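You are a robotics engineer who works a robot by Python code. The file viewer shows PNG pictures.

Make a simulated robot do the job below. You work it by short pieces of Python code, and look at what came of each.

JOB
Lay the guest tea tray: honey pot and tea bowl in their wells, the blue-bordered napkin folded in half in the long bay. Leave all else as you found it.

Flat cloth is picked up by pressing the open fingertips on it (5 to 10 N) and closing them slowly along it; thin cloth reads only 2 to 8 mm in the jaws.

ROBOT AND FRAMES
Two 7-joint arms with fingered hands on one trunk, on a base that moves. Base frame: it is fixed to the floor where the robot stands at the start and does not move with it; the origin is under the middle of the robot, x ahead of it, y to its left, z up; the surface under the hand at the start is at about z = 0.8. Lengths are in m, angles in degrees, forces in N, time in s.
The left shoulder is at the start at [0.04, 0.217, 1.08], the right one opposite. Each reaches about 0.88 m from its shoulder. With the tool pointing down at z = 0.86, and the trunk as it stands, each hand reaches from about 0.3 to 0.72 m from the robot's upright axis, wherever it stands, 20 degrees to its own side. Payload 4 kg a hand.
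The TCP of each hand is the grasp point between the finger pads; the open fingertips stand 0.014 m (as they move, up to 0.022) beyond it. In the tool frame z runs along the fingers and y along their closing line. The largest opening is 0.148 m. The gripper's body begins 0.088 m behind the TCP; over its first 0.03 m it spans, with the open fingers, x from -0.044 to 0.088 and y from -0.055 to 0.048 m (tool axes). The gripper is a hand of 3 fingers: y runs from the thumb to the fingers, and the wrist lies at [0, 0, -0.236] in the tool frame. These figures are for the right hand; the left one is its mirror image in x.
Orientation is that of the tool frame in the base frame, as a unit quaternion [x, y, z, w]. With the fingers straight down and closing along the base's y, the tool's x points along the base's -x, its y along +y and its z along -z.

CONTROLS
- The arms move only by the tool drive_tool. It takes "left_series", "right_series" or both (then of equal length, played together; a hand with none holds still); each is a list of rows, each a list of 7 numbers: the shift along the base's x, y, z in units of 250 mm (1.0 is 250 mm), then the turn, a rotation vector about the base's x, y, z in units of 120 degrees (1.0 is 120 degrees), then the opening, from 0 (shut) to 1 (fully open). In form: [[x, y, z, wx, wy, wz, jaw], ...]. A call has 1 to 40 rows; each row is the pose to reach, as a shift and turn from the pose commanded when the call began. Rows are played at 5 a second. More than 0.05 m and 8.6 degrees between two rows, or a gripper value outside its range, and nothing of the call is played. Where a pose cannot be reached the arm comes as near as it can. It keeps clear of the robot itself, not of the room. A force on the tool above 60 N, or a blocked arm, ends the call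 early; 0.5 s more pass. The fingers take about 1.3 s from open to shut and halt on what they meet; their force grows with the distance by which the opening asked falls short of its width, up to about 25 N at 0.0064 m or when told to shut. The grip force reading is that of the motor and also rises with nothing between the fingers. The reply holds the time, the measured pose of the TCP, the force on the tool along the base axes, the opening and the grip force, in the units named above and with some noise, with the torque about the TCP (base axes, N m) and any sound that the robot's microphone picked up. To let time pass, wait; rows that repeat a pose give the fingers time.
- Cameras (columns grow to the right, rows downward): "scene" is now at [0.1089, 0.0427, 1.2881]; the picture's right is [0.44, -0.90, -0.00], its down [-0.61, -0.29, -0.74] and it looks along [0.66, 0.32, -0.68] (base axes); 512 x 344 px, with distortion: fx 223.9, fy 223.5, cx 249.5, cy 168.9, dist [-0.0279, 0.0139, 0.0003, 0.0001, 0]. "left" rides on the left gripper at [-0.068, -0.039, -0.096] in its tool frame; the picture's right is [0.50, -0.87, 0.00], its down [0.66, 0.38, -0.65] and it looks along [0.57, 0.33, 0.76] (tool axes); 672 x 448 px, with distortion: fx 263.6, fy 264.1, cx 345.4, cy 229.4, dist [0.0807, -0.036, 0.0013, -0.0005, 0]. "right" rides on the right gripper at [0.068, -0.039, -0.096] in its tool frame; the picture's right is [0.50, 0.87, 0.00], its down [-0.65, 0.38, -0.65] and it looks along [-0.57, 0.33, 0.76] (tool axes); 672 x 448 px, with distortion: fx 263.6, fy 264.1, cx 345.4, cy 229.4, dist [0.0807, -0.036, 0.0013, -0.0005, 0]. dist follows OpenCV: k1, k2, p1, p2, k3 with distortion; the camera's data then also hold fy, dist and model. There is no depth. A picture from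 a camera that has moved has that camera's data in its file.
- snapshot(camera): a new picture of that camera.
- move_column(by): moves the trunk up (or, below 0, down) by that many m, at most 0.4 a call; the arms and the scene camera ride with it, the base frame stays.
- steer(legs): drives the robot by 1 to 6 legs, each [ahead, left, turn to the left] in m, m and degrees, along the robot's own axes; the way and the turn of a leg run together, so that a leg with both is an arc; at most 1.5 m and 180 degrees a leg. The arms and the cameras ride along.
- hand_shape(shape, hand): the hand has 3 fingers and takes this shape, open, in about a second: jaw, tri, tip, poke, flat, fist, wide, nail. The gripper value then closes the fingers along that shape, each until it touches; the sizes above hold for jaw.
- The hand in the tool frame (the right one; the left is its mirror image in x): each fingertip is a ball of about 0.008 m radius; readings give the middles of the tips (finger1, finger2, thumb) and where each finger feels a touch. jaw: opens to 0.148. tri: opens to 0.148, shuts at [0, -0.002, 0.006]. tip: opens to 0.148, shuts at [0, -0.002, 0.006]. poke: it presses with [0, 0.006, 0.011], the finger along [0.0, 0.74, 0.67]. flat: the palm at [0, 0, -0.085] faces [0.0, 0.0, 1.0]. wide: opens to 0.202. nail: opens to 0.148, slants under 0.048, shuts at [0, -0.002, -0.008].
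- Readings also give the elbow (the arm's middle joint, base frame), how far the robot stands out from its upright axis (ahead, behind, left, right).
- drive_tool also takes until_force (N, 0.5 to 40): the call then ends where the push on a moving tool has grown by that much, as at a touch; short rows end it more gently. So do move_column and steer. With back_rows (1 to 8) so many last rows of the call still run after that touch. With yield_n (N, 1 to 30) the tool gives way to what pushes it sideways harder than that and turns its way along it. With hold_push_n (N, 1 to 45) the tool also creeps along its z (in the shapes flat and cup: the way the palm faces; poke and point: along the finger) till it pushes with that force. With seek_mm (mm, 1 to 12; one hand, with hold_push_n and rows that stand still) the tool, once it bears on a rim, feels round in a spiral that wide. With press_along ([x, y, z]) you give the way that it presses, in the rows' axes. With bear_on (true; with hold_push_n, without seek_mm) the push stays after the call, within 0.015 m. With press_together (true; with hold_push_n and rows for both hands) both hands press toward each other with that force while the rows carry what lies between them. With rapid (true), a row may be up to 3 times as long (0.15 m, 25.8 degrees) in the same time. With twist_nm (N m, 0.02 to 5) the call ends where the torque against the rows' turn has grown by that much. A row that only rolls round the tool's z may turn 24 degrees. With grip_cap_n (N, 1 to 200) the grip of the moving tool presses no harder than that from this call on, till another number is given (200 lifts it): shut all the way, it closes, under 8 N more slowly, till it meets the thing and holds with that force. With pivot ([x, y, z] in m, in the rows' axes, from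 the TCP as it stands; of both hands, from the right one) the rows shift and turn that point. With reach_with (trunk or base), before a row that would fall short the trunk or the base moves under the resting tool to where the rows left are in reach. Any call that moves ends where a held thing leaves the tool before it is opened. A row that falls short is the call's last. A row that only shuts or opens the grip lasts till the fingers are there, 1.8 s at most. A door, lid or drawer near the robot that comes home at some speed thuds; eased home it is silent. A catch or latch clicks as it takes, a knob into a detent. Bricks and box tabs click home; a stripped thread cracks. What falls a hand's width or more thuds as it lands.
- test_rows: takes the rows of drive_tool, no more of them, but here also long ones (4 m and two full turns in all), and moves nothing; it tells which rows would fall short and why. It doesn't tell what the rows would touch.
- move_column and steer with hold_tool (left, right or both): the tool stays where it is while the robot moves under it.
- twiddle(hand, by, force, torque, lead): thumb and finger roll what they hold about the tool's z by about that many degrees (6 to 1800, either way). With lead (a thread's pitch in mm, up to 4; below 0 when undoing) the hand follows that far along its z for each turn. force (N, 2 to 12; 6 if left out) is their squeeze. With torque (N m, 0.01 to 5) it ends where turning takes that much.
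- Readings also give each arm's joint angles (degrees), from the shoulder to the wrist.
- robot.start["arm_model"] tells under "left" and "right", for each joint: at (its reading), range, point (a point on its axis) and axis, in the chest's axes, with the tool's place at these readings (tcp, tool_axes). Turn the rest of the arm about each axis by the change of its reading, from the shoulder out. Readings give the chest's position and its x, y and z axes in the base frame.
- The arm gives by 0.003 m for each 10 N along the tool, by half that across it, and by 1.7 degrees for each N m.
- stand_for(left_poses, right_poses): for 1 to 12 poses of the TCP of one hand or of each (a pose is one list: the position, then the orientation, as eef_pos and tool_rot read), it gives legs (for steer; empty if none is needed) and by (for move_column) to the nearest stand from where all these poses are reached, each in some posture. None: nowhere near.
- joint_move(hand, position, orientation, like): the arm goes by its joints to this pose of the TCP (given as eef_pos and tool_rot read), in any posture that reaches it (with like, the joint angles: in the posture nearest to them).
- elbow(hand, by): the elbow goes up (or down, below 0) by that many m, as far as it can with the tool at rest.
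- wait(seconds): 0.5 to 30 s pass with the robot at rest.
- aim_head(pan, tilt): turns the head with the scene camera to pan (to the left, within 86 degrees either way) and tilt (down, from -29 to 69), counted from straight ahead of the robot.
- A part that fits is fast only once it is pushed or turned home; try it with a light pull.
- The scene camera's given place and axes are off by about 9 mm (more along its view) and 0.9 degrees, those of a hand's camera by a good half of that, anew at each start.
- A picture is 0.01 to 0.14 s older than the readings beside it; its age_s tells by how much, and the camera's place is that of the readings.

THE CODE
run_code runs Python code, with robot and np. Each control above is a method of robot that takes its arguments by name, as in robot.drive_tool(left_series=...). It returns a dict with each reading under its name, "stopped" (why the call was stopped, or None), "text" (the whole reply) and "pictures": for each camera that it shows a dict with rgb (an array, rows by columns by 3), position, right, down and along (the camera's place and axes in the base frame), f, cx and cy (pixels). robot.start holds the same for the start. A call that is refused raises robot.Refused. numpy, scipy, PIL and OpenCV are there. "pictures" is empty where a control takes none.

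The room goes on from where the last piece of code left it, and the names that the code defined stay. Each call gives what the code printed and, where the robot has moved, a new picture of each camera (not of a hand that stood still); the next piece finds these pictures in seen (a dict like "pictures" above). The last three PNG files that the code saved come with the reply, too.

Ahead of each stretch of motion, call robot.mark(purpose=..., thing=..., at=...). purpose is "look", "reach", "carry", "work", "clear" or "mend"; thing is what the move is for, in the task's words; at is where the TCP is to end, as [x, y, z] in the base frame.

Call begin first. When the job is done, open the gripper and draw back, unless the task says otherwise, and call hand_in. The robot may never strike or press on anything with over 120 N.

Request:
begin()

```text
The code runs in /workdir/runs/start0.
time_s: 0.0
left_eef_pos: [0.3794, 0.3547, 1.0317]
left_tool_rot: [0.0, 1.0, 0.0, -0.001]
left_ft_force: [1.2, 0.5, -0.5]
left_wrist_torque: [-0.03, 0.01, -0.05]
left_width: 0.148
left_finger_force: 0.1
left_shape: jaw
left_fingertips: [[-0.0713, 0.0401, 0.0058], [0.0707, 0.0413, 0.006], [0.0003, -0.0818, 0.0065]]
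left_joint angles: [112.5, 65.8, -80.7, 113.7, -128.8, 148.3, -97.3]
left_elbow: [0.1995, 0.5395, 1.1508]
right_eef_pos: [0.4524, 0.0198, 1.0619]
right_tool_rot: [0.0, 1.0, 0.0, -0.002]
right_ft_force: [-0.1, -0.1, 0.8]
right_wrist_torque: [-0.04, 0.01, 0.0]
right_width: 0.148
right_finger_force: 0.1
right_shape: jaw
right_fingertips: [[0.0711, 0.0403, 0.0063], [-0.0712, 0.0408, 0.0062], [-0.0005, -0.082, 0.0062]]
right_joint angles: [118.6, 9.1, -90.2, 84.9, -102.7, 119.0, 127.0]
right_elbow: [0.3608, -0.2458, 1.2565]
trunk travel left (down, up): [-0.25, 0.256]
robot x, y, heading: [0.0026, 0.002, 0.1]
stands out: [0.535, 0.276, 0.61, 0.301]
chest position: [0.0042, 0.0015, 1.0802]
chest axes: [[1.0, 0.0, -0.0041], [0.0, 1.0, -0.0017], [0.0041, 0.0017, 1.0]]
head pan, tilt: [25.8, 42.2]
at 0 s; pictures: scene, right, left
```

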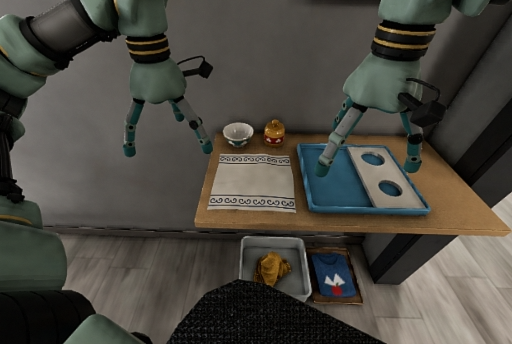

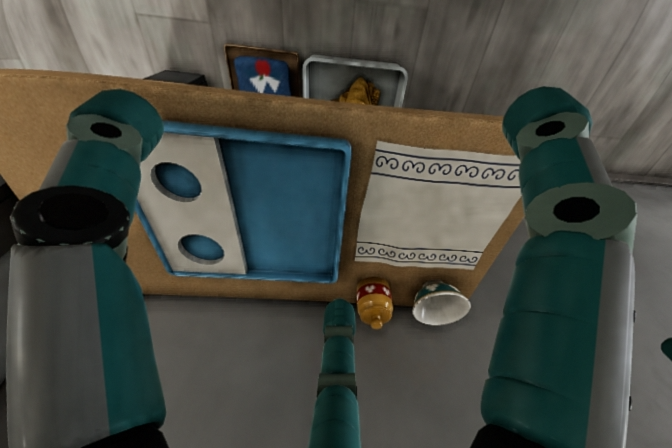

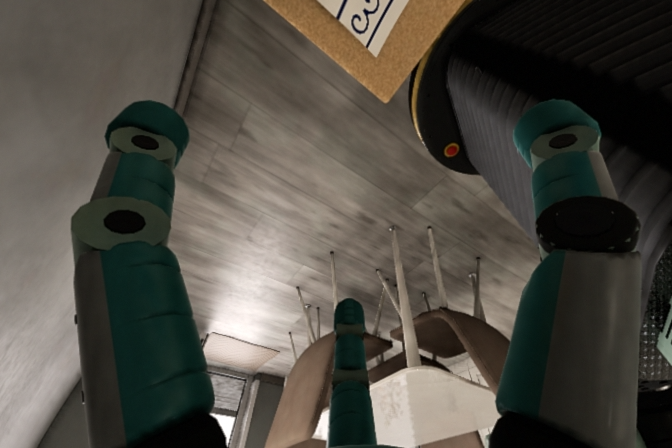

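```python
import numpy as np, cv2
from PIL import Image
st=robot.start
print(st.keys())
for k,v in st['pictures'].items():
    print(k,{a:(b if a!='rgb' else b.shape) for a,b in v.items()})
print(st['arm_model'])
def save(p,name,box=None,s=3):
    im=Image.fromarray(p['rgb'])
    if box: im=im.crop(box)
    im=im.resize((int(im.width*s),int(im.height*s)),Image.LANCZOS); im.save(name)
save(st['pictures']['scene'],'a.png',(180,100,512,320),4)
save(st['pictures']['right'],'b.png',(100,90,560,350),3)
```

```text
dict_keys(['stopped', 'text', 'time_s', 'left_eef_pos', 'left_tool_rot', 'left_ft_force', 'left_wrist_torque', 'left_width', 'left_finger_force', 'left_shape', 'left_fingertips', 'left_joint angles', 'left_elbow', 'right_eef_pos', 'right_tool_rot', 'right_ft_force', 'right_wrist_torque', 'right_width', 'right_finger_force', 'right_shape', 'right_fingertips', 'right_joint angles', 'right_elbow', 'trunk travel left (down, up)', 'robot x, y, heading', 'stands out', 'chest position', 'chest axes', 'head pan, tilt', 'pictures', 'arm_model'])
scene {'position': array([0.1089, 0.0427, 1.2881]), 'right': array([ 4.353e-01, -9.003e-01, -2.000e-04]), 'down': array([-0.6083, -0.2939, -0.7373]), 'along': array([ 0.6637,  0.3211, -0.6756]), 'f': 223.9, 'cx': 249.5, 'cy': 168.9, 'fy': 223.5, 'dist': array([-0.0279,  0.0139,  0.0003,  0.0001,  0.    ]), 'model': 'radial', 'age_s': 0.044, 'rgb': (344, 512, 3)}
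right {'position': array([ 0.3856, -0.0196,  1.1582]), 'right': array([-4.997e-01,  8.662e-01, -3.000e-04]), 'down': array([0.6565, 0.3789, 0.6523]), 'along': array([ 0.5652,  0.3258, -0.7579]), 'f': 263.6, 'cx': 345.4, 'cy': 229.4, 'fy': 264.1, 'dist': array([ 0.0807, -0.036 ,  0.0013, -0.0005,  0.    ]), 'model': 'radial', 'age_s': 0.041, 'rgb': (448, 672, 3)}
left {'position': array([0.4473, 0.317 , 1.1285]), 'right': array([-0.4996, -0.8663,  0.002 ]), 'down': array([-0.6544,  0.3789,  0.6544]), 'along': array([-0.5677,  0.3256, -0.7562]), 'f': 263.6, 'cx': 345.4, 'cy': 229.4, 'fy': 264.1, 'dist': array([ 0.0807, -0.036 ,  0.0013, -0.0005,  0.    ]), 'model': 'radial', 'age_s': 0.05, 'rgb': (448, 672, 3)}
{'left': {'at': [112.54, 65.83, -80.71, 113.73, -128.78, 148.32, -97.34], 'range': [[-66.0, 170.0], [-23.0, 147.0], [-147.0, 147.0], [2.0, 144.0], [-164.0, 164.0], [-164.0, 164.0], [-172.0, 172.0]], 'point': [[0.0356, 0.1445, 0.0012], [0.0356, 0.2147, 0.0013], [0.077, 0.3146, 0.0189], [0.1966, 0.5356, 0.0747], [0.2652, 0.4902, 0.1198], [0.3693, 0.3509, 0.1935], [0.3697, 0.351, 0.1385]], 'axis': [[0.0, -1.0, -0.0017], [-0.387, -0.0016, 0.9221], [-0.3776, -0.912, -0.1601], [0.5177, -0.0646, -0.8531], [-0.5509, 0.7377, -0.3902], [-0.1144, 0.8577, 0.5013], [-0.007, -0.0023, 1.0]], 'slides': [False, False, False, False, False, False, False], 'tcp': [0.3709, 0.3514, -0.0421], 'tool_axes': [[-1.0, -0.0004, -0.007], [-0.0004, 1.0, 0.0023], [0.007, 0.0023, -1.0]]}, 'right': {'at': [118.57, 9.12, -90.2, 84.87, -102.65, 118.98, 126.97], 'range': [[-66.0, 170.0], [-23.0, 147.0], [-147.0, 147.0], [2.0, 144.0], [-164.0, 164.0], [-164.0, 164.0], [-172.0, 172.0]], 'point': [[0.0356, -0.1483, 0.0007], [0.0356, -0.2184, 0.0006], [0.1304, -0.2359, 0.0527], [0.3558, -0.247, 0.1765], [0.4007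, -0.1683, 0.201], [0.4417, 0.0148, 0.2231], [0.4421, 0.0149, 0.1681]], 'axis': [[0.0, -1.0, -0.0017], [0.4818, 0.0015, -0.8763], [0.8652, -0.1594, 0.4755], [-0.4813, 0.0019, 0.8765], [0.2174, 0.969, 0.1173], [-0.5174, 0.693, -0.502], [0.0071, 0.0027, -1.0]], 'slides': [False, False, False, False, False, False, False], 'tcp': [0.4434, 0.0154, -0.0126], 'tool_axes': [[-1.0, -0.0002, -0.0071], [-0.0002, 1.0, 0.0027], [0.0071, 0.0027, -1.0]]}}
at 0 s; pictures: a.png, b.png
```

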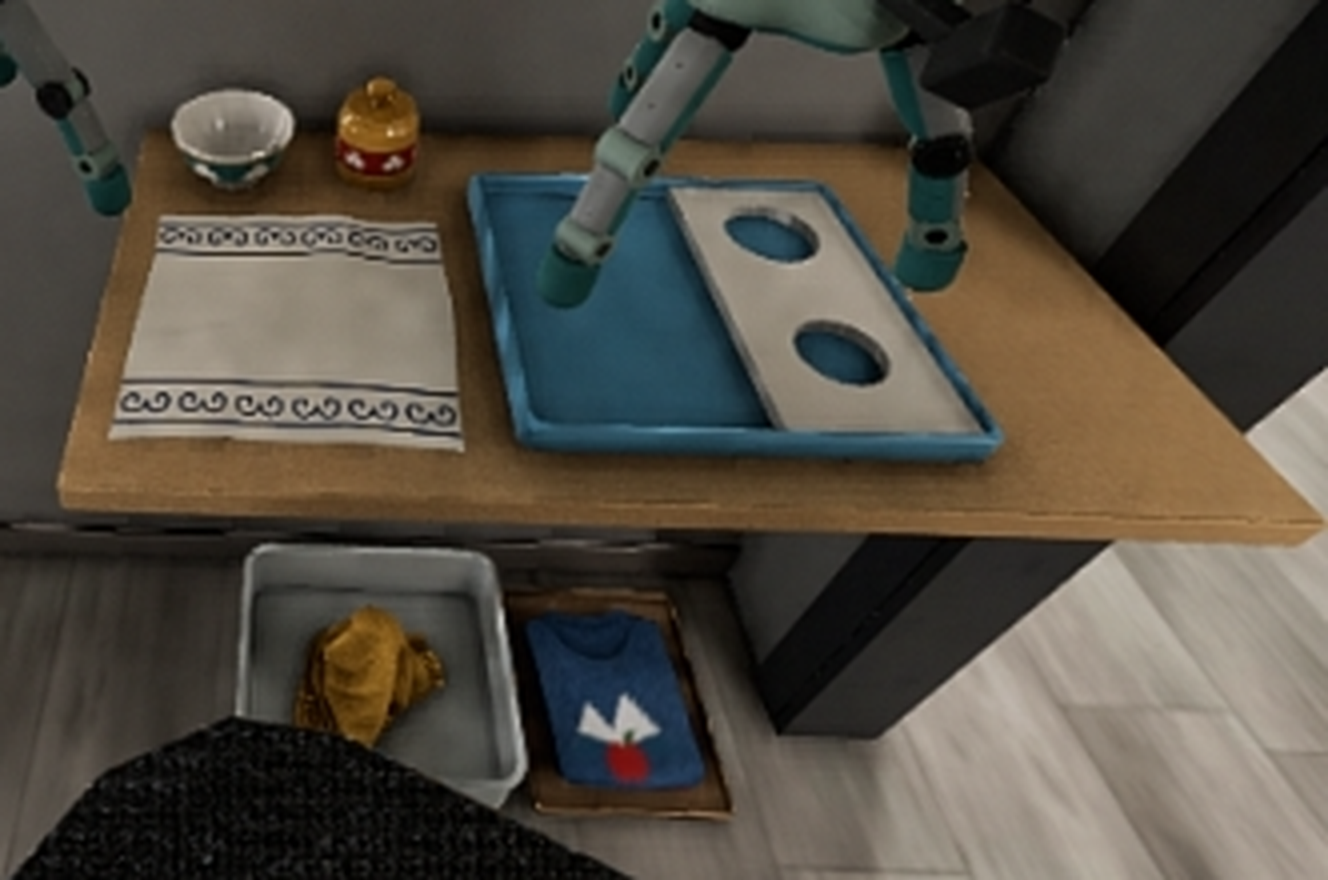

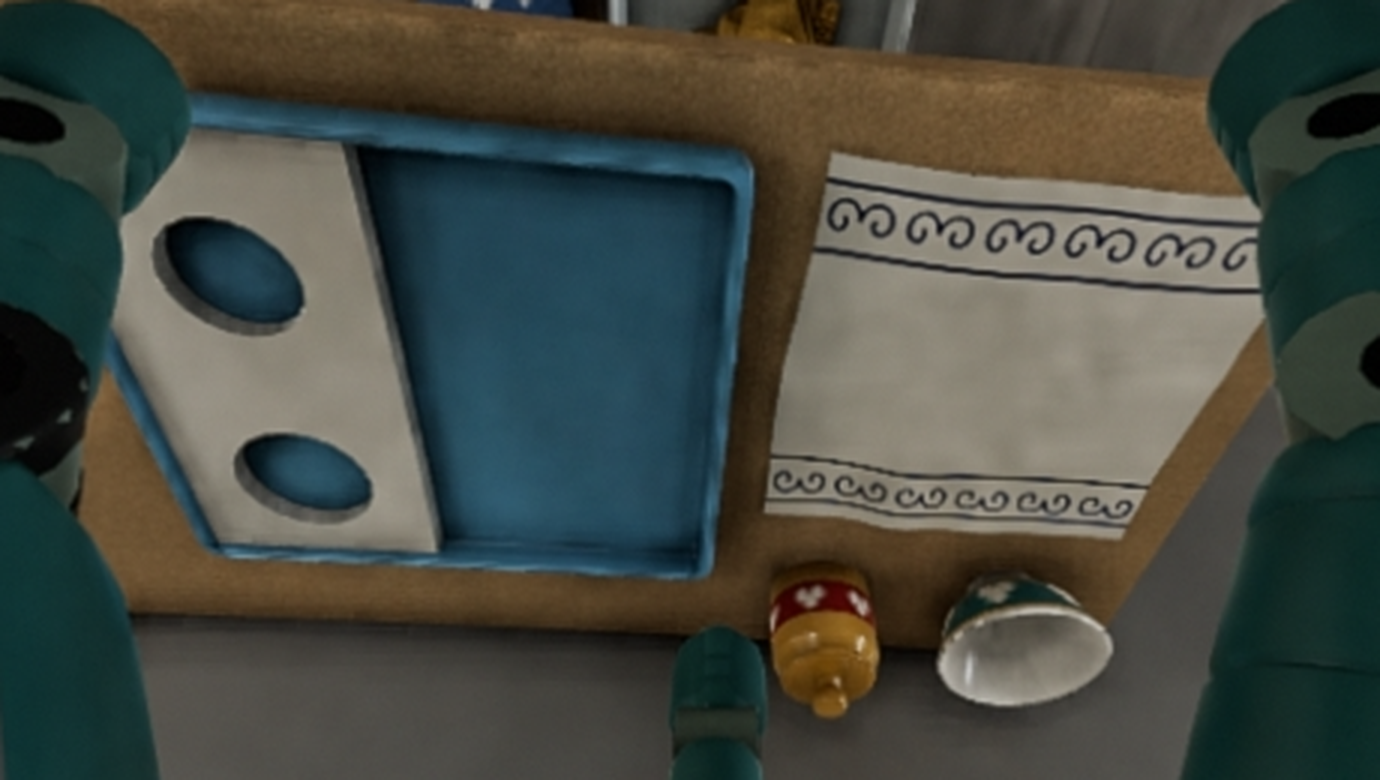

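```python
from scipy.spatial.transform import Rotation as R
def K(p): return np.array([[p['f'],0,p['cx']],[0,p.get('fy',p['f']),p['cy']],[0,0,1.]])
def Rm(p): return np.array([p['right'],p['down'],p['along']])
def ray(p,u,v):
    x=cv2.undistortPointsIter(np.array([[[u,v]]],float),K(p),np.array(p['dist'],float),None,None,(3,50,1e-9))[0,0]
    d=Rm(p).T@np.array([x[0],x[1],1.]); return np.array(p['position']),d/np.linalg.norm(d)
def onz(p,u,v,z):
    o,d=ray(p,u,v); return o+d*(z-o[2])/d[2]
def proj(p,P):
    P=np.atleast_2d(np.array(P,float)); c=(P-p['position'])@Rm(p).T
    x=c[:,0]/c[:,2];y=c[:,1]/c[:,2];r2=x*x+y*y;k1,k2,p1,p2,k3=p['dist']
    f=1+k1*r2+k2*r2*r2+k3*r2**3
    xd=x*f+2*p1*x*y+p2*(r2+2*x*x); yd=y*f+p1*(r2+2*y*y)+2*p2*x*y
    out=np.stack([p['f']*xd+p['cx'],p.get('fy',p['f'])*yd+p['cy']],1)
    out[(c[:,2]<=0)|(r2>3.2)]=-1e4
    return out
def tri(*obs):
    A=np.zeros((3,3));b=np.zeros(3);rs=[]
    for p,u,v in obs:
        o,d=ray(p,u,v);M=np.eye(3)-np.outer(d,d);A+=M;b+=M@o;rs.append((o,M))
    X=np.linalg.solve(A,b);return X,[round(float(np.linalg.norm(M@(X-o))),4) for o,M in rs]
def ortho(p,z,xr,yr,res=0.001,name=None,grid=0.05):
    xs=np.arange(xr[1],xr[0],-res);ys=np.arange(yr[1],yr[0],-res)
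    X,Y=np.meshgrid(xs,ys,indexing='ij')
    uv=proj(p,np.stack([X.ravel(),Y.ravel(),np.full(X.size,z)],1)).astype(np.float32)
    im=cv2.remap(p['rgb'],uv[:,0].reshape(X.shape),uv[:,1].reshape(X.shape),cv2.INTER_CUBIC)
    im=np.ascontiguousarray(im)
    if grid:
        for gx in np.arange(np.ceil(xr[0]/grid)*grid,xr[1],grid):
            r=int(round((xr[1]-gx)/res)); ov=im.copy();cv2.line(ov,(0,r),(im.shape[1],r),(0,255,0),1);im=cv2.addWeighted(ov,.35,im,.65,0);cv2.putText(im,'%.2f'%gx,(2,r-2),0,.4,(255,255,0),1)
        for gy in np.arange(np.ceil(yr[0]/grid)*grid,yr[1],grid):
            c=int(round((yr[1]-gy)/res)); ov=im.copy();cv2.line(ov,(c,0),(c,im.shape[0]),(0,255,0),1);im=cv2.addWeighted(ov,.35,im,.65,0);cv2.putText(im,'%.2f'%gy,(c+2,12),0,.4,(255,255,0),1)
    if name: Image.fromarray(im).save(name)
    return im
S0=st['pictures']['scene'];R0=st['pictures']['right'];L0=st['pictures']['left']
def s(u,v): return (S0,180+u/4-.375,100+v/4-.375)
def r(u,v): return (R0,100+u/3-.33,90+v/3-.33)
np.set_printoptions(precision=4,suppress=True)
for n,a,b in [('nap near right',s(464,451),r(833,152)),('nap far right',s(438,223),r(765,513)),('nap far left',s(160,216),r(1123,539)),
  ('knob',s(380,88),r(830,701)),('well near',s(842,352),r(228,276)),('well far',s(771,234),r(303,477)),('insert near left',s(780,430),r(345,145)),('insert far left',s(668,189),r(437,552)),
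  ('bowl',s(233,126),r(1025,655)),('tray far left',s(472,176),r(708,578)),('tray near left',s(520,436),r(748,160))]:
    print(n,*tri(a,b))
print(tri((L0,378,57),s(109,438)), tri((L0,386,102),s(58,487)))
ortho(S0,0.8,(0.15,0.85),(-0.45,0.55),0.0008,'a.png');ortho(R0,0.8,(0.15,0.85),(-0.45,0.55),0.0008,'b.png')
```

```text
nap near right [0.4903 0.0909 0.7974] [0.0017, 0.0017]
nap far right [0.6975 0.1798 0.8143] [0.0034, 0.0034]
nap far left [0.6064 0.3975 0.81  ] [0.002, 0.002]
knob [0.7518 0.2584 0.8936] [0.002, 0.002]
well near [ 0.7047 -0.1397  0.793 ] [0.0015, 0.0015]
well far [ 0.8376 -0.0807  0.7908] [0.0034, 0.0034]
insert near left [ 0.6024 -0.1022  0.7954] [0.0003, 0.0003]
insert far left [0.8371 0.0116 0.8124] [0.0046, 0.0046]
bowl [0.6829 0.3649 0.8648] [0.0014, 0.0014]
tray far left [0.7505 0.1686 0.8329] [0.004, 0.004]
tray near left [0.5111 0.0584 0.8054] [0.0, 0.0]
(array([0.3903, 0.3091, 0.8026]), [0.0027, 0.0027]) (array([0.3458, 0.3193, 0.798 ]), [0.0026, 0.0026])
at 0 s; pictures: a.png, b.png
```

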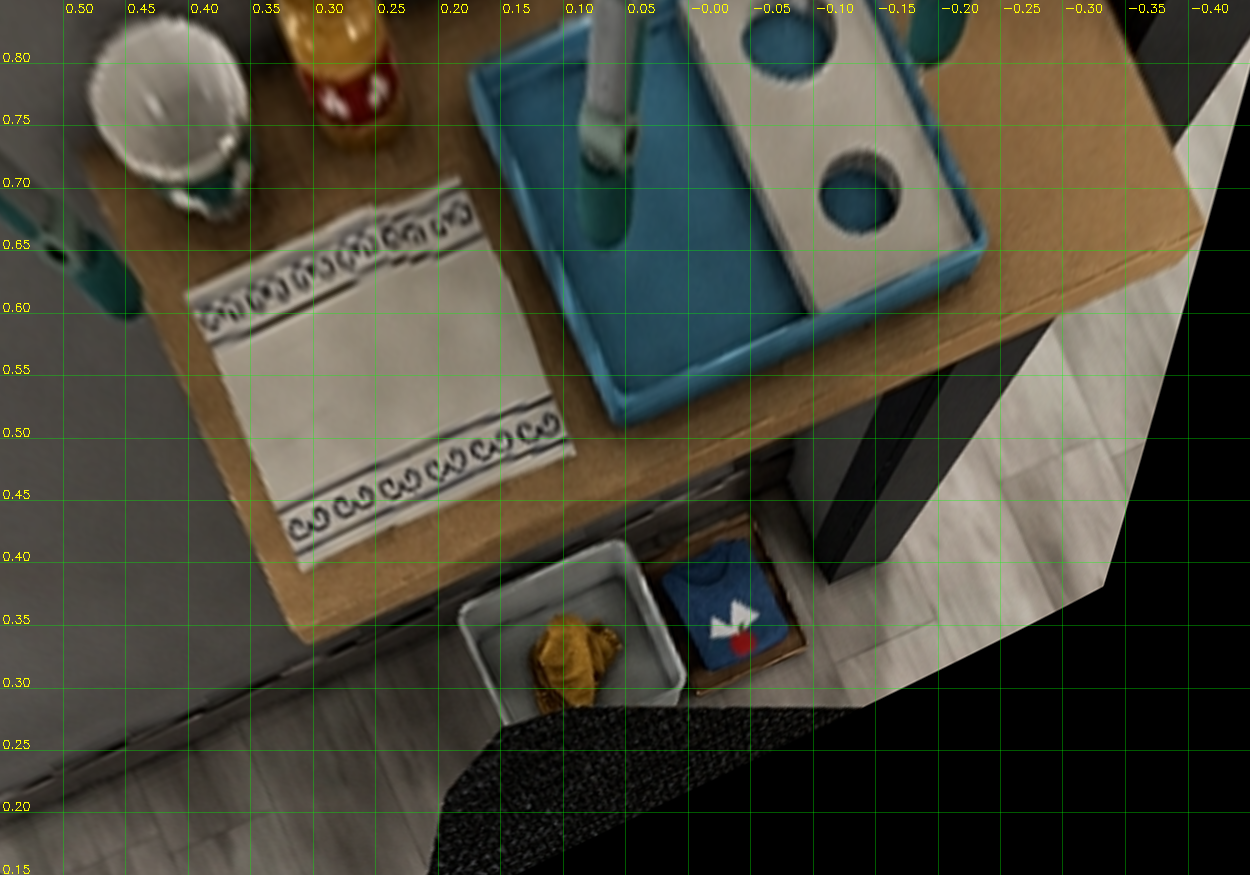

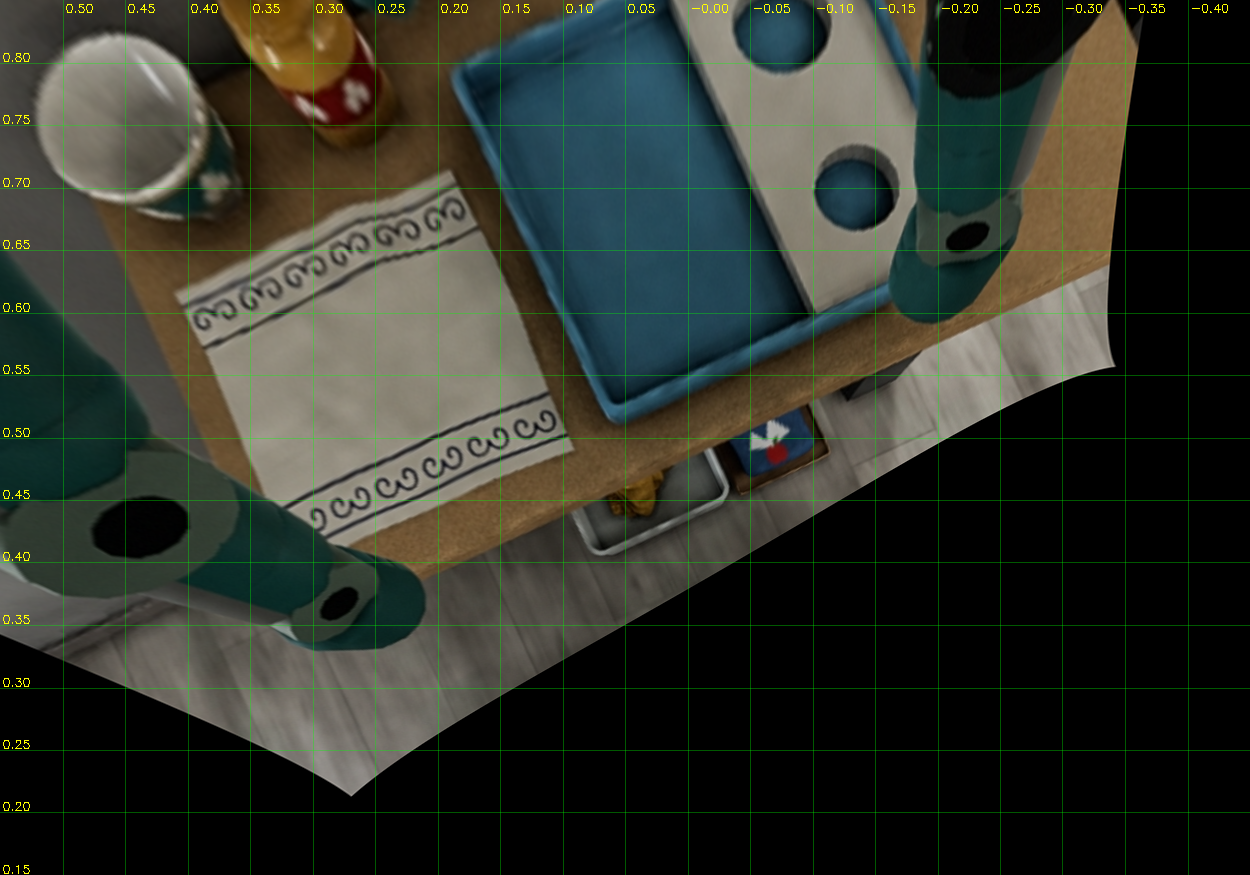

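```python
def snap(cam,n=1):
    ims=[]
    for i in range(n):
        p=robot.snapshot(camera=cam)['pictures'][cam]; ims.append(p['rgb'].astype(float))
    p=dict(p); p['rgb']=np.clip(np.mean(ims,0)+.5,0,255).astype(np.uint8); return p
S1=snap('scene',6);R1=snap('right',6);L1=snap('left',2)
TH=np.radians(23.7)
A=np.array([np.cos(TH),np.sin(TH),0]);B=np.array([-np.sin(TH),np.cos(TH),0]);Z=np.array([0,0,1.])
def W(a,b,z): return a*A+b*B+z*Z
def T(P): P=np.array(P);return np.stack([P@A,P@B,P@Z],-1)
def orthoT(p,z,xr,yr,res=0.001,name=None,grid=0.05,gain=1.3):
    q=dict(p)
    for k in ['position','right','down','along']: q[k]=T(p[k])
    q['rgb']=np.clip(p['rgb']*gain,0,255).astype(np.uint8)
    return ortho(q,z,xr,yr,res,name,grid)
orthoT(S1,0.8,(0.4,0.9),(-0.55,0.25),0.0006,'a.png');orthoT(R1,0.8,(0.4,0.9),(-0.55,0.25),0.0006,'b.png')
a=Image.fromarray(S1['rgb']).crop((215,110,295,155)).resize((1120,630),Image.BICUBIC)
b=Image.fromarray(R1['rgb']).crop((345,270,480,340)).resize((1080,560),Image.BICUBIC)
c=Image.new('RGB',(1120,1190));c.paste(a,(0,0));c.paste(b,(0,630));c.save('c.png')
print(S1['position'],R1['position'])
```

```text
[0.1089 0.0427 1.2881] [ 0.3856 -0.0196  1.1582]
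at 0 s; pictures: a.png, b.png, c.png
```

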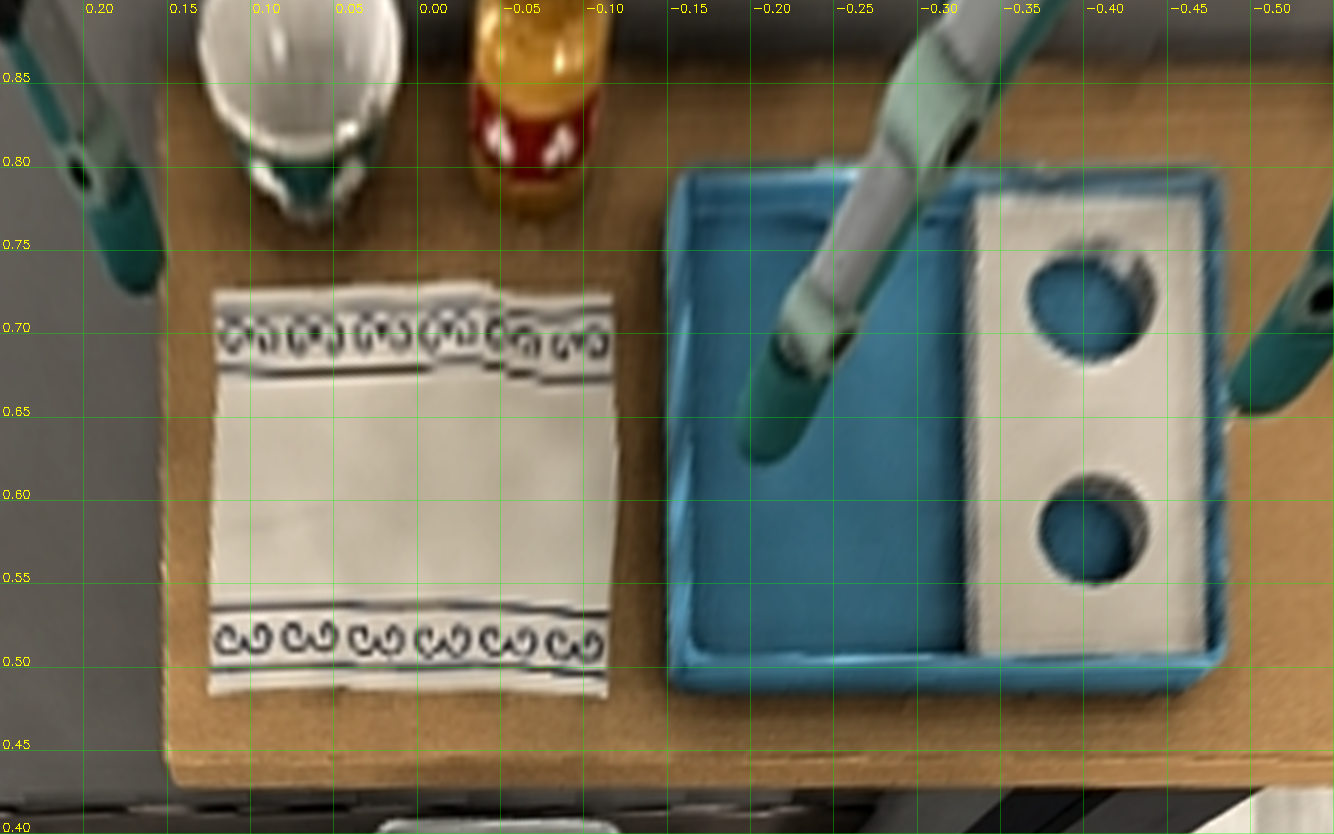

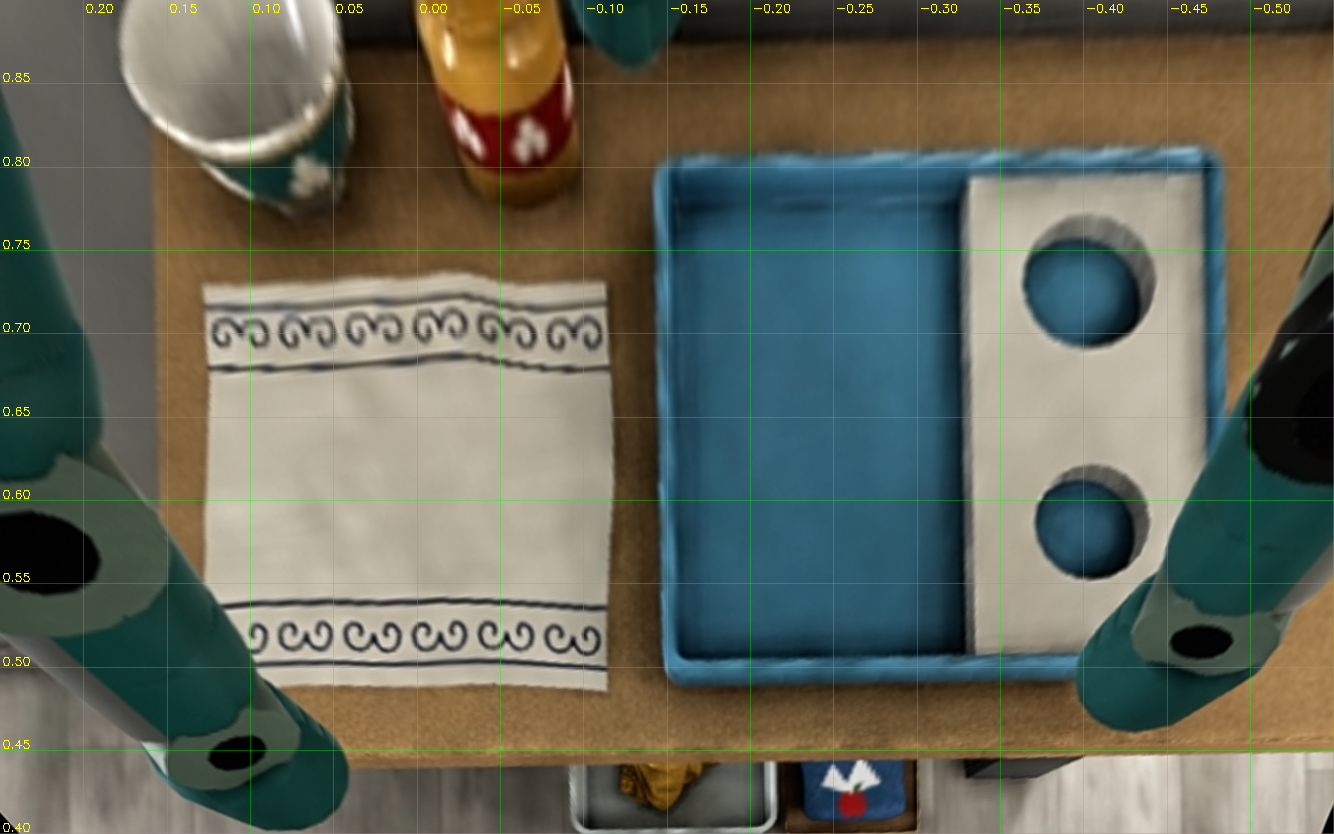

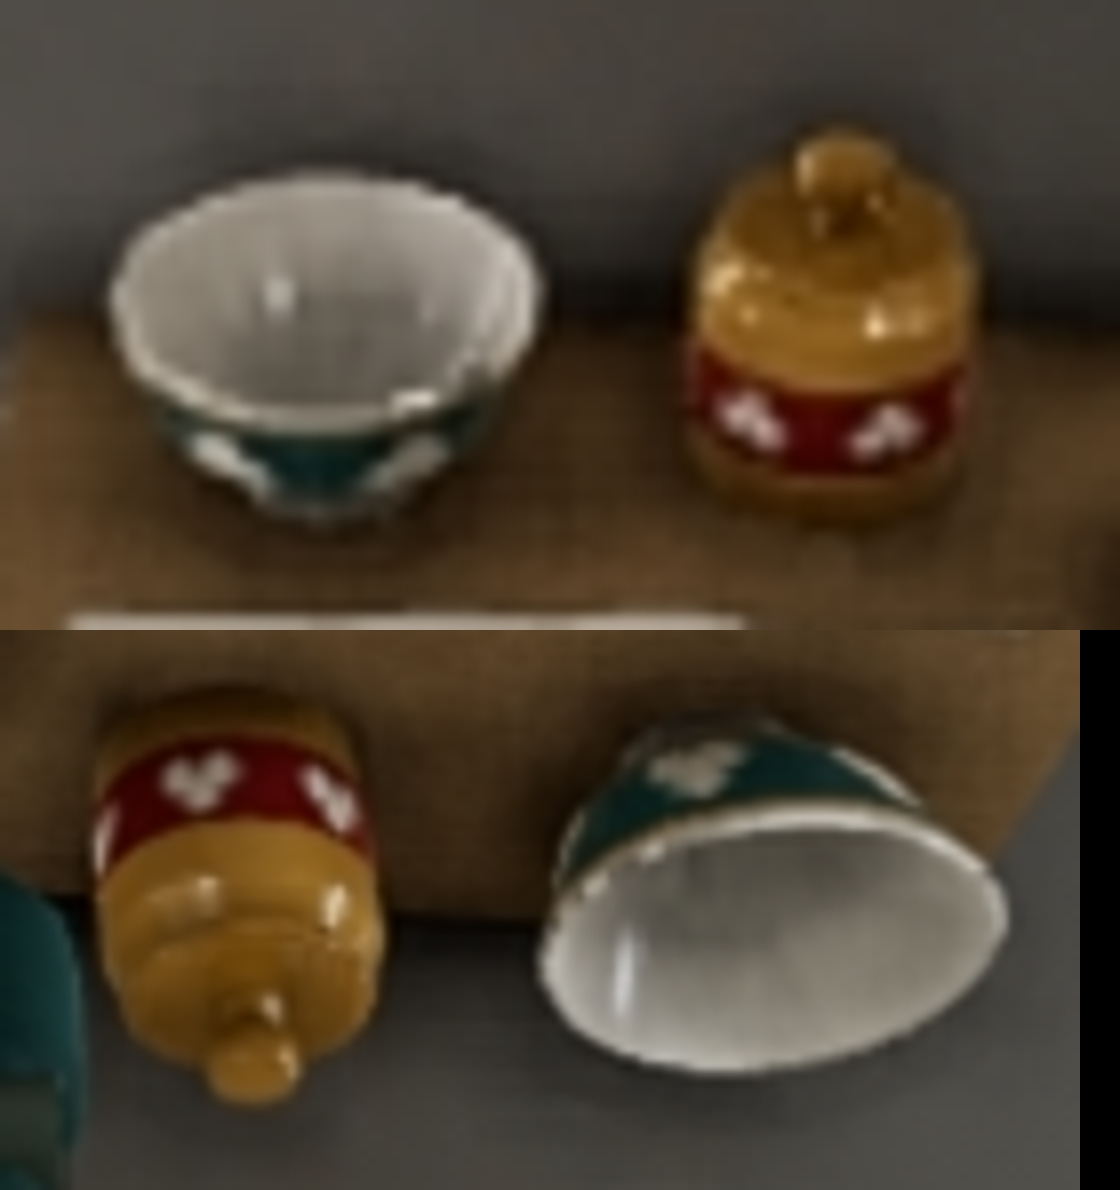

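```python
def r_(u,v): return (R1,u,v)
for n,a,b in [('bin near right',s(520,778),r_(305,58)),('shirt apple',s(628,765),r_(263,67)),('basket near right',s(732,815),r_(225,44))]:
    X,e=tri(a,b);print(n,T(X),e)
for n,px in [('pillar',(780,735)),('pillar2',(880,738)),('pillar back',(730,580)),('wall foot',(100,560)),('basket',(732,818)),('basket l',(535,812))]:
    print(n,T(onz(*s(*px),0)))
print('bin near left',T(onz(R1,405,68,0.14)),T(onz(R1,305,58,0.14)))
for z in (0.1,0.2,0.3,0.4):
    print(z,[onz(L1,u,v,z)[:2].round(3) for u,v in [(410,100),(425,150),(460,174),(440,30)]])
for px in [(330,2),(380,3)]:
    o,d=ray(S1,*px);o=T(o);d=T(d);print(o+d*(0.87-o[0])/d[0])
def big(p,name,box=None,s=2,g=0.7):
    q=dict(p);q['rgb']=(255*(p['rgb']/255.)**g).astype(np.uint8);save(q,name,box,s)
big(S1,'a.png',None,2.5);big(L1,'b.png',None,2,0.55)
```

```text
bin near right [ 0.5192 -0.2905  0.0818] [0.0021, 0.0021]
shirt apple [ 0.5848 -0.4685 -0.0425] [0.0025, 0.0025]
basket near right [ 0.5358 -0.6092 -0.0771] [0.0008, 0.0008]
pillar [ 0.6138 -0.6749 -0.    ]
pillar2 [ 0.6141 -0.8113  0.    ]
pillar back [ 0.8458 -0.6823  0.    ]
wall foot [ 0.8462  0.3075 -0.    ]
basket [ 0.5083 -0.5746  0.    ]
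basket l [ 0.5073 -0.3211  0.    ]
bin near left [0.5003 0.041  0.14  ] [ 0.5086 -0.2857  0.14  ]
0.1 [array([0.089, 0.254]), array([-0.118,  0.268]), array([-0.299,  0.174]), array([0.228, 0.107])]
0.2 [array([0.124, 0.26 ]), array([-0.063,  0.272]), array([-0.226,  0.188]), array([0.249, 0.128])]
0.3 [array([0.159, 0.267]), array([-0.008,  0.277]), array([-0.154,  0.202]), array([0.27 , 0.148])]
0.4 [array([0.194, 0.273]), array([0.047, 0.282]), array([-0.081,  0.216]), array([0.292, 0.168])]
[ 0.87   -0.1947  1.2179]
[ 0.87   -0.3286  1.2166]
at 0 s; pictures: a.png, b.png
```

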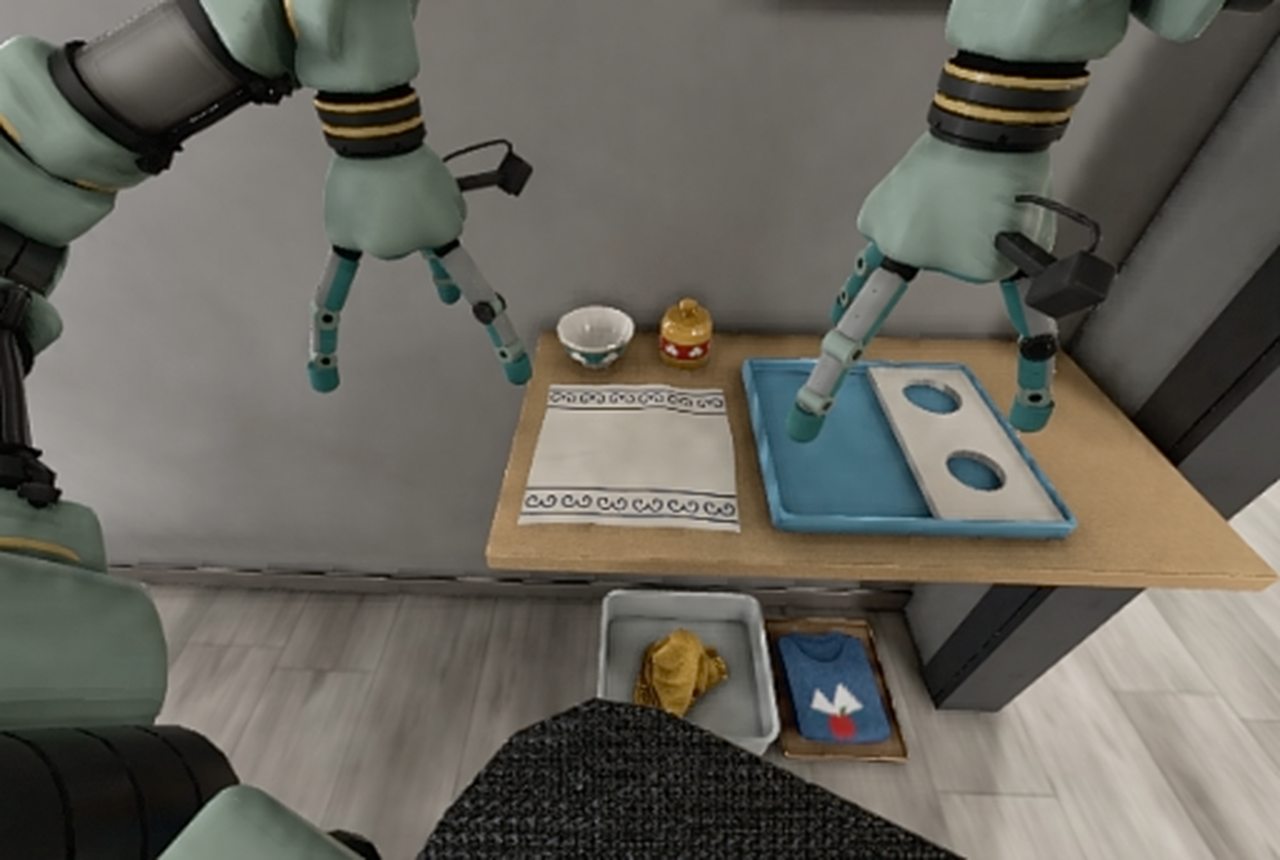

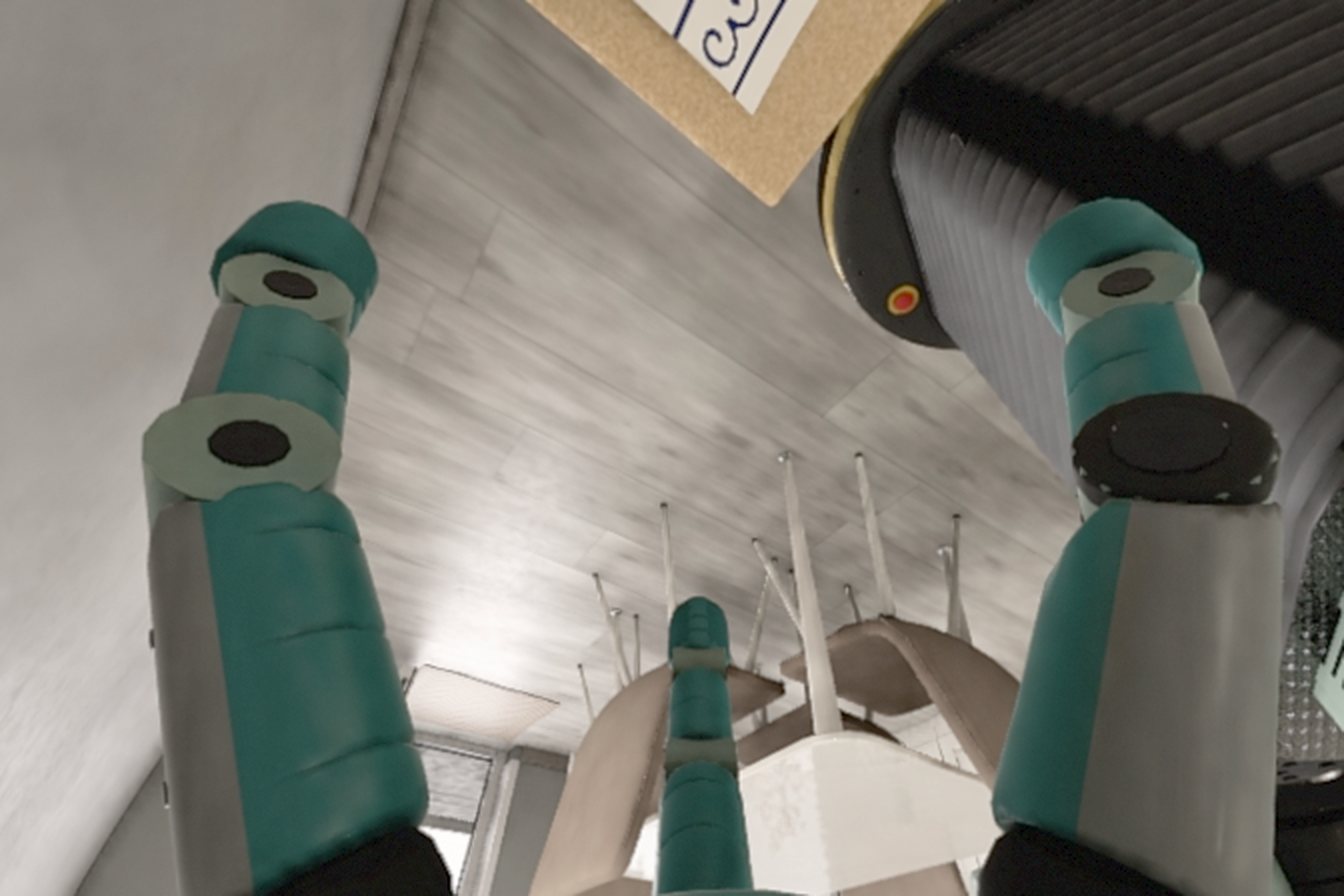

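```python
AM=st['arm_model']
def fk(side,q,pts=False):
    m=AM[side];Rt=np.eye(3);t=np.zeros(3);P=[];AX=[]
    for i in range(7):
        ax=np.array(m['axis'][i]);ax/=np.linalg.norm(ax);p=np.array(m['point'][i])
        P.append(Rt@p+t);AX.append(Rt@ax)
        Ri=R.from_rotvec(ax*np.radians(q[i]-m['at'][i])).as_matrix()
        t=Rt@(p-Ri@p)+t;Rt=Rt@Ri
    tcp=Rt@np.array(m['tcp'])+t;Ro=Rt@np.array(m['tool_axes']).T
    return (tcp,Ro,np.array(P),np.array(AX)) if pts else (tcp,Ro)
def ori(yaw,lean=0,lean_dir=180):
    # tool z down, tool y at 'yaw' from the table's depth axis; the hand's body leans by 'lean' toward lean_dir (table angles)
    y=np.cos(np.radians(yaw))*A+np.sin(np.radians(yaw))*B;z=-Z;x=np.cross(y,z)
    R0_=R.from_matrix(np.array([x,y,z]).T)
    d=np.cos(np.radians(lean_dir))*A+np.sin(np.radians(lean_dir))*B
    return R.from_rotvec(np.cross(Z,d)*np.radians(lean))*R0_
def row(p0,r0,p,rr,j): return list((np.array(p)-p0)/0.25)+list((rr*r0.inv()).as_rotvec()/np.radians(120))+[float(np.clip(j,0,1))]
cur={h:(np.array(st[h+'_eef_pos']),R.from_quat(st[h+'_tool_rot'])) for h in('left','right')}
def test(h,poses,shift=np.zeros(3)):
    rows=[row(*cur[h],p-shift,rr,1) for p,rr in poses]
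    o=robot.test_rows(**{h+'_series':rows});print(o['text']);return o
sh=W(0.17,-0.15,0);print(sh)
o=test('left',[(W(.76,-.064,.97),ori(0,8)),(W(.80,-.064,.845),ori(0,8)),(W(.78,-.064,.92),ori(0,8))],sh)
print(o.keys())
```

```text
[ 0.216 -0.069  0.   ]
every row is in reach
left fingertips at the last pose, as now bent (base frame): [[0.589, 0.275, 0.922], [0.532, 0.405, 0.922], [0.449, 0.291, 0.905]]
dict_keys(['stopped', 'text', 'every row is in reach', 'left fingertips at the last pose, as now bent (base frame)', 'pictures'])
at 0 s; pictures: scene
```

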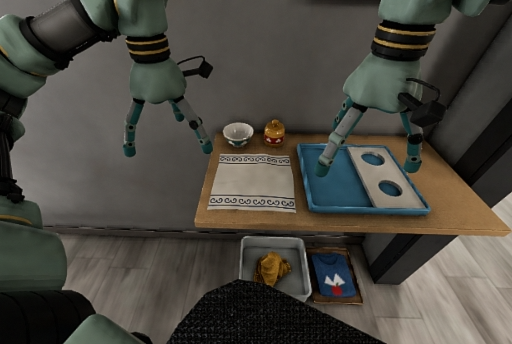

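```python
from scipy.optimize import least_squares
def ik(side,p,rr,q0,chest,Rc=np.eye(3),elz=None,w=0.002):
    rg=np.array(AM[side]['range']);pc=Rc.T@(np.array(p)-chest);Rr=Rc.T@rr.as_matrix()
    def f(q):
        t,Ro,P,_=fk(side,q,True)
        e=[(t-pc)*10,R.from_matrix(Ro@Rr.T).as_rotvec()*2,w*np.radians(q-q0)]
        if elz is not None: e.append([0.3*(P[3][2]-elz)])
        return np.concatenate(e)
    o=least_squares(f,np.clip(q0,rg[:,0]+2.1,rg[:,1]-2.1),bounds=(rg[:,0]+2,rg[:,1]-2))
    return o.x,np.linalg.norm(o.fun[:6])
ch0=np.array(st['chest position']);Rc0=np.array(st['chest axes']).T
def chain(side,poses,sh,q=None,elz=None,dz=0):
    q=np.array(st[side+'_joint angles']) if q is None else q
    for n,p,rr in poses:
        q,e=ik(side,p,rr,q,ch0+sh+[0,0,dz],Rc0,elz)
        P=fk(side,q,True)[2]
        print(side,n,q.round(0),round(e,3),'elbow',T(Rc0@P[3]+ch0+sh+[0,0,dz]).round(2))
Lp=[('above pot',W(.76,-.064,.97),ori(0,8)),('pot',W(.80,-.064,.845),ori(0,8)),('far well',W(.705,-.393,.85),ori(0,8)),('far well-30',W(.705,-.393,.85),ori(-30,8,150)),
    ('bowl',W(.785,.06,.85),ori(0,8)),('near well',W(.57,-.395,.855),ori(0,8)),('nap',W(.695,.005,.815),ori(90)),('bay hi',W(.72,-.31,.94),ori(90)),('bay',W(.72,-.19,.83),ori(90,25,90))]
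Rp=[('nap',W(.52,.005,.815),ori(90)),('bay hi',W(.545,-.31,.94),ori(90)),('bay',W(.545,-.19,.83),ori(90,25,90)),('nap30',W(.52,.005,.815),ori(150)),('nap-90',W(.52,.005,.815),ori(210))]
for elz in (0.05,0.15):
    chain('left',Lp,sh,elz=elz);chain('right',Rp,sh,elz=elz)
```

```text
left above pot [ 100.   53.  -82.  101. -134.  128. -154.] 0.0 elbow [0.62 0.18 1.13]
left pot [ 103.   51. -111.   95. -117.   90. -139.] 0.0 elbow [0.63 0.17 1.13]
left far well [  99.    3. -106.   68. -112.   94. -121.] 0.0 elbow [ 0.62 -0.12  1.13]
left far well-30 [  99.    6. -105.   71. -110.   89. -148.] 0.0 elbow [ 0.63 -0.1   1.13]
left bowl [ 112.   67. -119.  101. -117.   90. -150.] 0.0 elbow [0.57 0.27 1.13]
left near well [  98.    2.  -99.   93. -121.  101.  -97.] 0.0 elbow [ 0.62 -0.13  1.13]
left nap [ 110.   64. -122.  115. -114.   88.  -44.] 0.0 elbow [0.58 0.25 1.13]
left bay hi [  97.   16.  -84.   73. -128.  123.  -52.] 0.0 elbow [ 0.65 -0.04  1.13]
left bay [ 103.   48. -116.  105.  -93.   56.  -31.] 0.0 elbow [0.63 0.16 1.13]
right nap [  82.  -21.  -90.   93. -129.   99.  150.] 0.509 elbow [ 0.48 -0.35  1.03]
right bay hi [  97.   13.  -81.  106. -123.  122.  118.] 0.0 elbow [ 0.43 -0.56  1.13]
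right bay [  98.  -21. -104.   88. -126.  121.  132.] 0.0 elbow [ 0.48 -0.35  1.12]
right nap30 [  82.  -21.  -90.   93. -129.   99.   90.] 0.509 elbow [ 0.48 -0.35  1.03]
right nap-90 [  82.  -21.  -90.   93. -129.   99.   30.] 0.509 elbow [ 0.48 -0.35  1.03]
left above pot [ 128.   49. -124.  101. -103.   95. -140.] 0.0 elbow [0.59 0.18 1.23]
left pot [ 122.   40. -145.   95.  -90.   63. -133.] 0.0 elbow [0.62 0.13 1.21]
left far well [ 116.   -9. -145.   68.  -60.   63. -123.] 0.0 elbow [ 0.57 -0.17  1.22]
left far well-30 [ 117.   -7. -145.   71.  -57.   57. -152.] 0.0 elbow [ 0.57 -0.16  1.22]
left bowl [ 128.   61. -145.  101. -103.   74. -145.] 0.0 elbow [0.57 0.25 1.18]
left near well [ 117.   -6. -124.   93.  -88.   69.  -90.] 0.0 elbow [ 0.57 -0.16  1.23]
left nap [ 125.   56. -145.  115. -102.   71.  -39.] 0.0 elbow [0.59 0.23 1.18]
left bay hi [ 116.   12. -122.   73.  -83.   90.  -43.] 0.0 elbow [ 0.62 -0.06  1.23]
left bay [ 120.   38. -145.  105.  -65.   33.  -37.] 0.0 elbow [0.63 0.12 1.21]
right nap [  82.  -21.  -90.   93. -129.   99.  150.] 0.509 elbow [ 0.48 -0.35  1.03]
right bay hi [ 115.   13. -103.  106.  -95.   91.  127.] 0.0 elbow [ 0.4  -0.54  1.23]
right bay [  99.  -21. -105.   88. -125.  120.  132.] 0.005 elbow [ 0.48 -0.35  1.12]
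right nap30 [  82.  -21.  -90.   93. -129.   99.   90.] 0.509 elbow [ 0.48 -0.35  1.03]
right nap-90 [  82.  -21.  -90.   93. -129.   99.   30.] 0.509 elbow [ 0.48 -0.35  1.03]
at 0 s; pictures: none, as the robot has not moved
```

```python
def ikfast(side,p,rr,q0,chest,Rc,it=40):
    rg=np.array(AM[side]['range']);pc=Rc.T@(np.array(p)-chest);Rr=Rc.T@rr.as_matrix();q=np.array(q0,float)
    mid=rg.mean(1);hw=(rg[:,1]-rg[:,0])/2
    for k in range(it):
        t,Ro,P,AX=fk(side,q,True)
        e=np.r_[pc-t,0.2*R.from_matrix(Rr@Ro.T).as_rotvec()]
        J=np.r_[np.cross(AX,t-P).T,0.2*AX.T]
        Jp=J.T@np.linalg.inv(J@J.T+1e-4*np.eye(6))
        g=-((q-mid)/hw)**7*0.25
        dq=Jp@e+((np.eye(7)-Jp@J)@g if k<it-6 else 0)
        dq*=min(1,0.35/np.abs(dq).max())
        q=np.clip(q+np.degrees(dq),rg[:,0]+1,rg[:,1]-1)
    m=np.minimum(q-rg[:,0],rg[:,1]-q);m[3]=min(q[3]-25,rg[3,1]-q[3])
    return q,(m.min() if np.linalg.norm(e)<0.003 else -100*np.linalg.norm(e)),P@Rc.T+chest
def stand(a,b,hd): return W(a,b,1.08),R.from_euler('z',hd+23.7,degrees=True).as_matrix()
qL=np.array(st['left_joint angles']);qR=np.array(st['right_joint angles']);Q0={'left':qL,'right':qR}
import time;t0=time.time()
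for hd in(-24,-12,0,12,24):
  for b in(-0.15,-0.08,0.0):
    c,Rc=stand(0.17,b,hd)
    def m(h,p,o): return int(ikfast(h,p,o,Q0[h],c,Rc,22)[1])
    print(hd,b,'L cups',[m('left',W(.80,-.064,.845),ori(0,8)),m('left',W(.785,.06,.85),ori(0,8)),m('left',W(.705,-.393,.85),ori(0,8)),m('left',W(.57,-.395,.85),ori(0,8))],
      'R cups',[m('right',W(.80,-.064,.845),ori(120,8)),m('right',W(.785,.06,.85),ori(120,8)),m('right',W(.705,-.393,.85),ori(120,8)),m('right',W(.57,-.395,.85),ori(120,8))],
      'Lfar',[m('left',W(.695,.005,.815),ori(90)),m('left',W(.72,-.3,.93),ori(90)),m('right',W(.52,.005,.815),ori(150)),m('right',W(.545,-.19,.82),ori(150,20,90))],
      'Rfar',[m('right',W(.695,.005,.815),ori(210)),m('right',W(.72,-.19,.82),ori(210,20,90)),m('left',W(.52,.005,.815),ori(210)),m('left',W(.545,-.3,.93),ori(210))])
print(time.time()-t0)
```

```text
-24 -0.15 L cups [30, 18, 27, 25] R cups [-32, -45, 31, 34] Lfar [29, 41, -11, 3] Rfar [-29, -14, -4, 33]
-24 -0.08 L cups [34, 26, 11, 14] R cups [-21, -38, 37, 36] Lfar [32, 28, -1, 13] Rfar [-17, -5, -2, 28]
-24 0.0 L cups [36, 34, -11, -4] R cups [-16, -29, 35, 43] Lfar [36, 0, 11, 24] Rfar [-4, 6, 4, 16]
-12 -0.15 L cups [24, 16, 8, 11] R cups [-7, -20, 43, 23] Lfar [37, 23, -1, 15] Rfar [-16, 3, 1, 26]
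-12 -0.08 L cups [27, 23, -18, -2] R cups [-7, -20, 43, 25] Lfar [37, 3, 10, 25] Rfar [0, 14, 5, 15]
-12 0.0 L cups [27, 28, -18, -15] R cups [12, -11, 43, 32] Lfar [38, -9, 22, 29] Rfar [14, 24, 14, 1]
0 -0.15 L cups [15, 10, -14, -3] R cups [3, -10, 42, 13] Lfar [39, 1, 11, 27] Rfar [4, 21, 10, 13]
0 -0.08 L cups [16, 16, -31, -16] R cups [21, -7, 42, 16] Lfar [40, -13, 22, 26] Rfar [17, 30, 15, 2]
0 0.0 L cups [12, 20, -28, -28] R cups [33, 15, 42, 22] Lfar [33, -18, 25, 18] Rfar [30, 28, 23, -13]
12 -0.15 L cups [1, 1, -20, -15] R cups [29, -3, 33, 4] Lfar [37, -24, 23, 25] Rfar [23, 30, 20, 1]
12 -0.08 L cups [-1, 5, -34, -26] R cups [40, 21, 36, 7] Lfar [28, -31, 27, 16] Rfar [34, 29, 24, -11]
12 0.0 L cups [-18, 7, -52, -38] R cups [42, 35, 42, 15] Lfar [17, -39, 15, 9] Rfar [40, 28, 26, -23]
24 -0.15 L cups [-16, -6, -33, -24] R cups [42, 26, 24, -2] Lfar [20, -26, 30, 15] Rfar [40, 29, 28, -10]
24 -0.08 L cups [-20, -5, -46, -34] R cups [42, 40, 28, 1] Lfar [11, -42, 18, 6] Rfar [40, 28, 27, -20]
24 0.0 L cups [-19, -14, -56, -44] R cups [42, 42, 35, 11] Lfar [-1, -50, 6, 0] Rfar [39, 27, 14, -31]
5.358280897140503
at 0 s; pictures: none, as the robot has not moved
```

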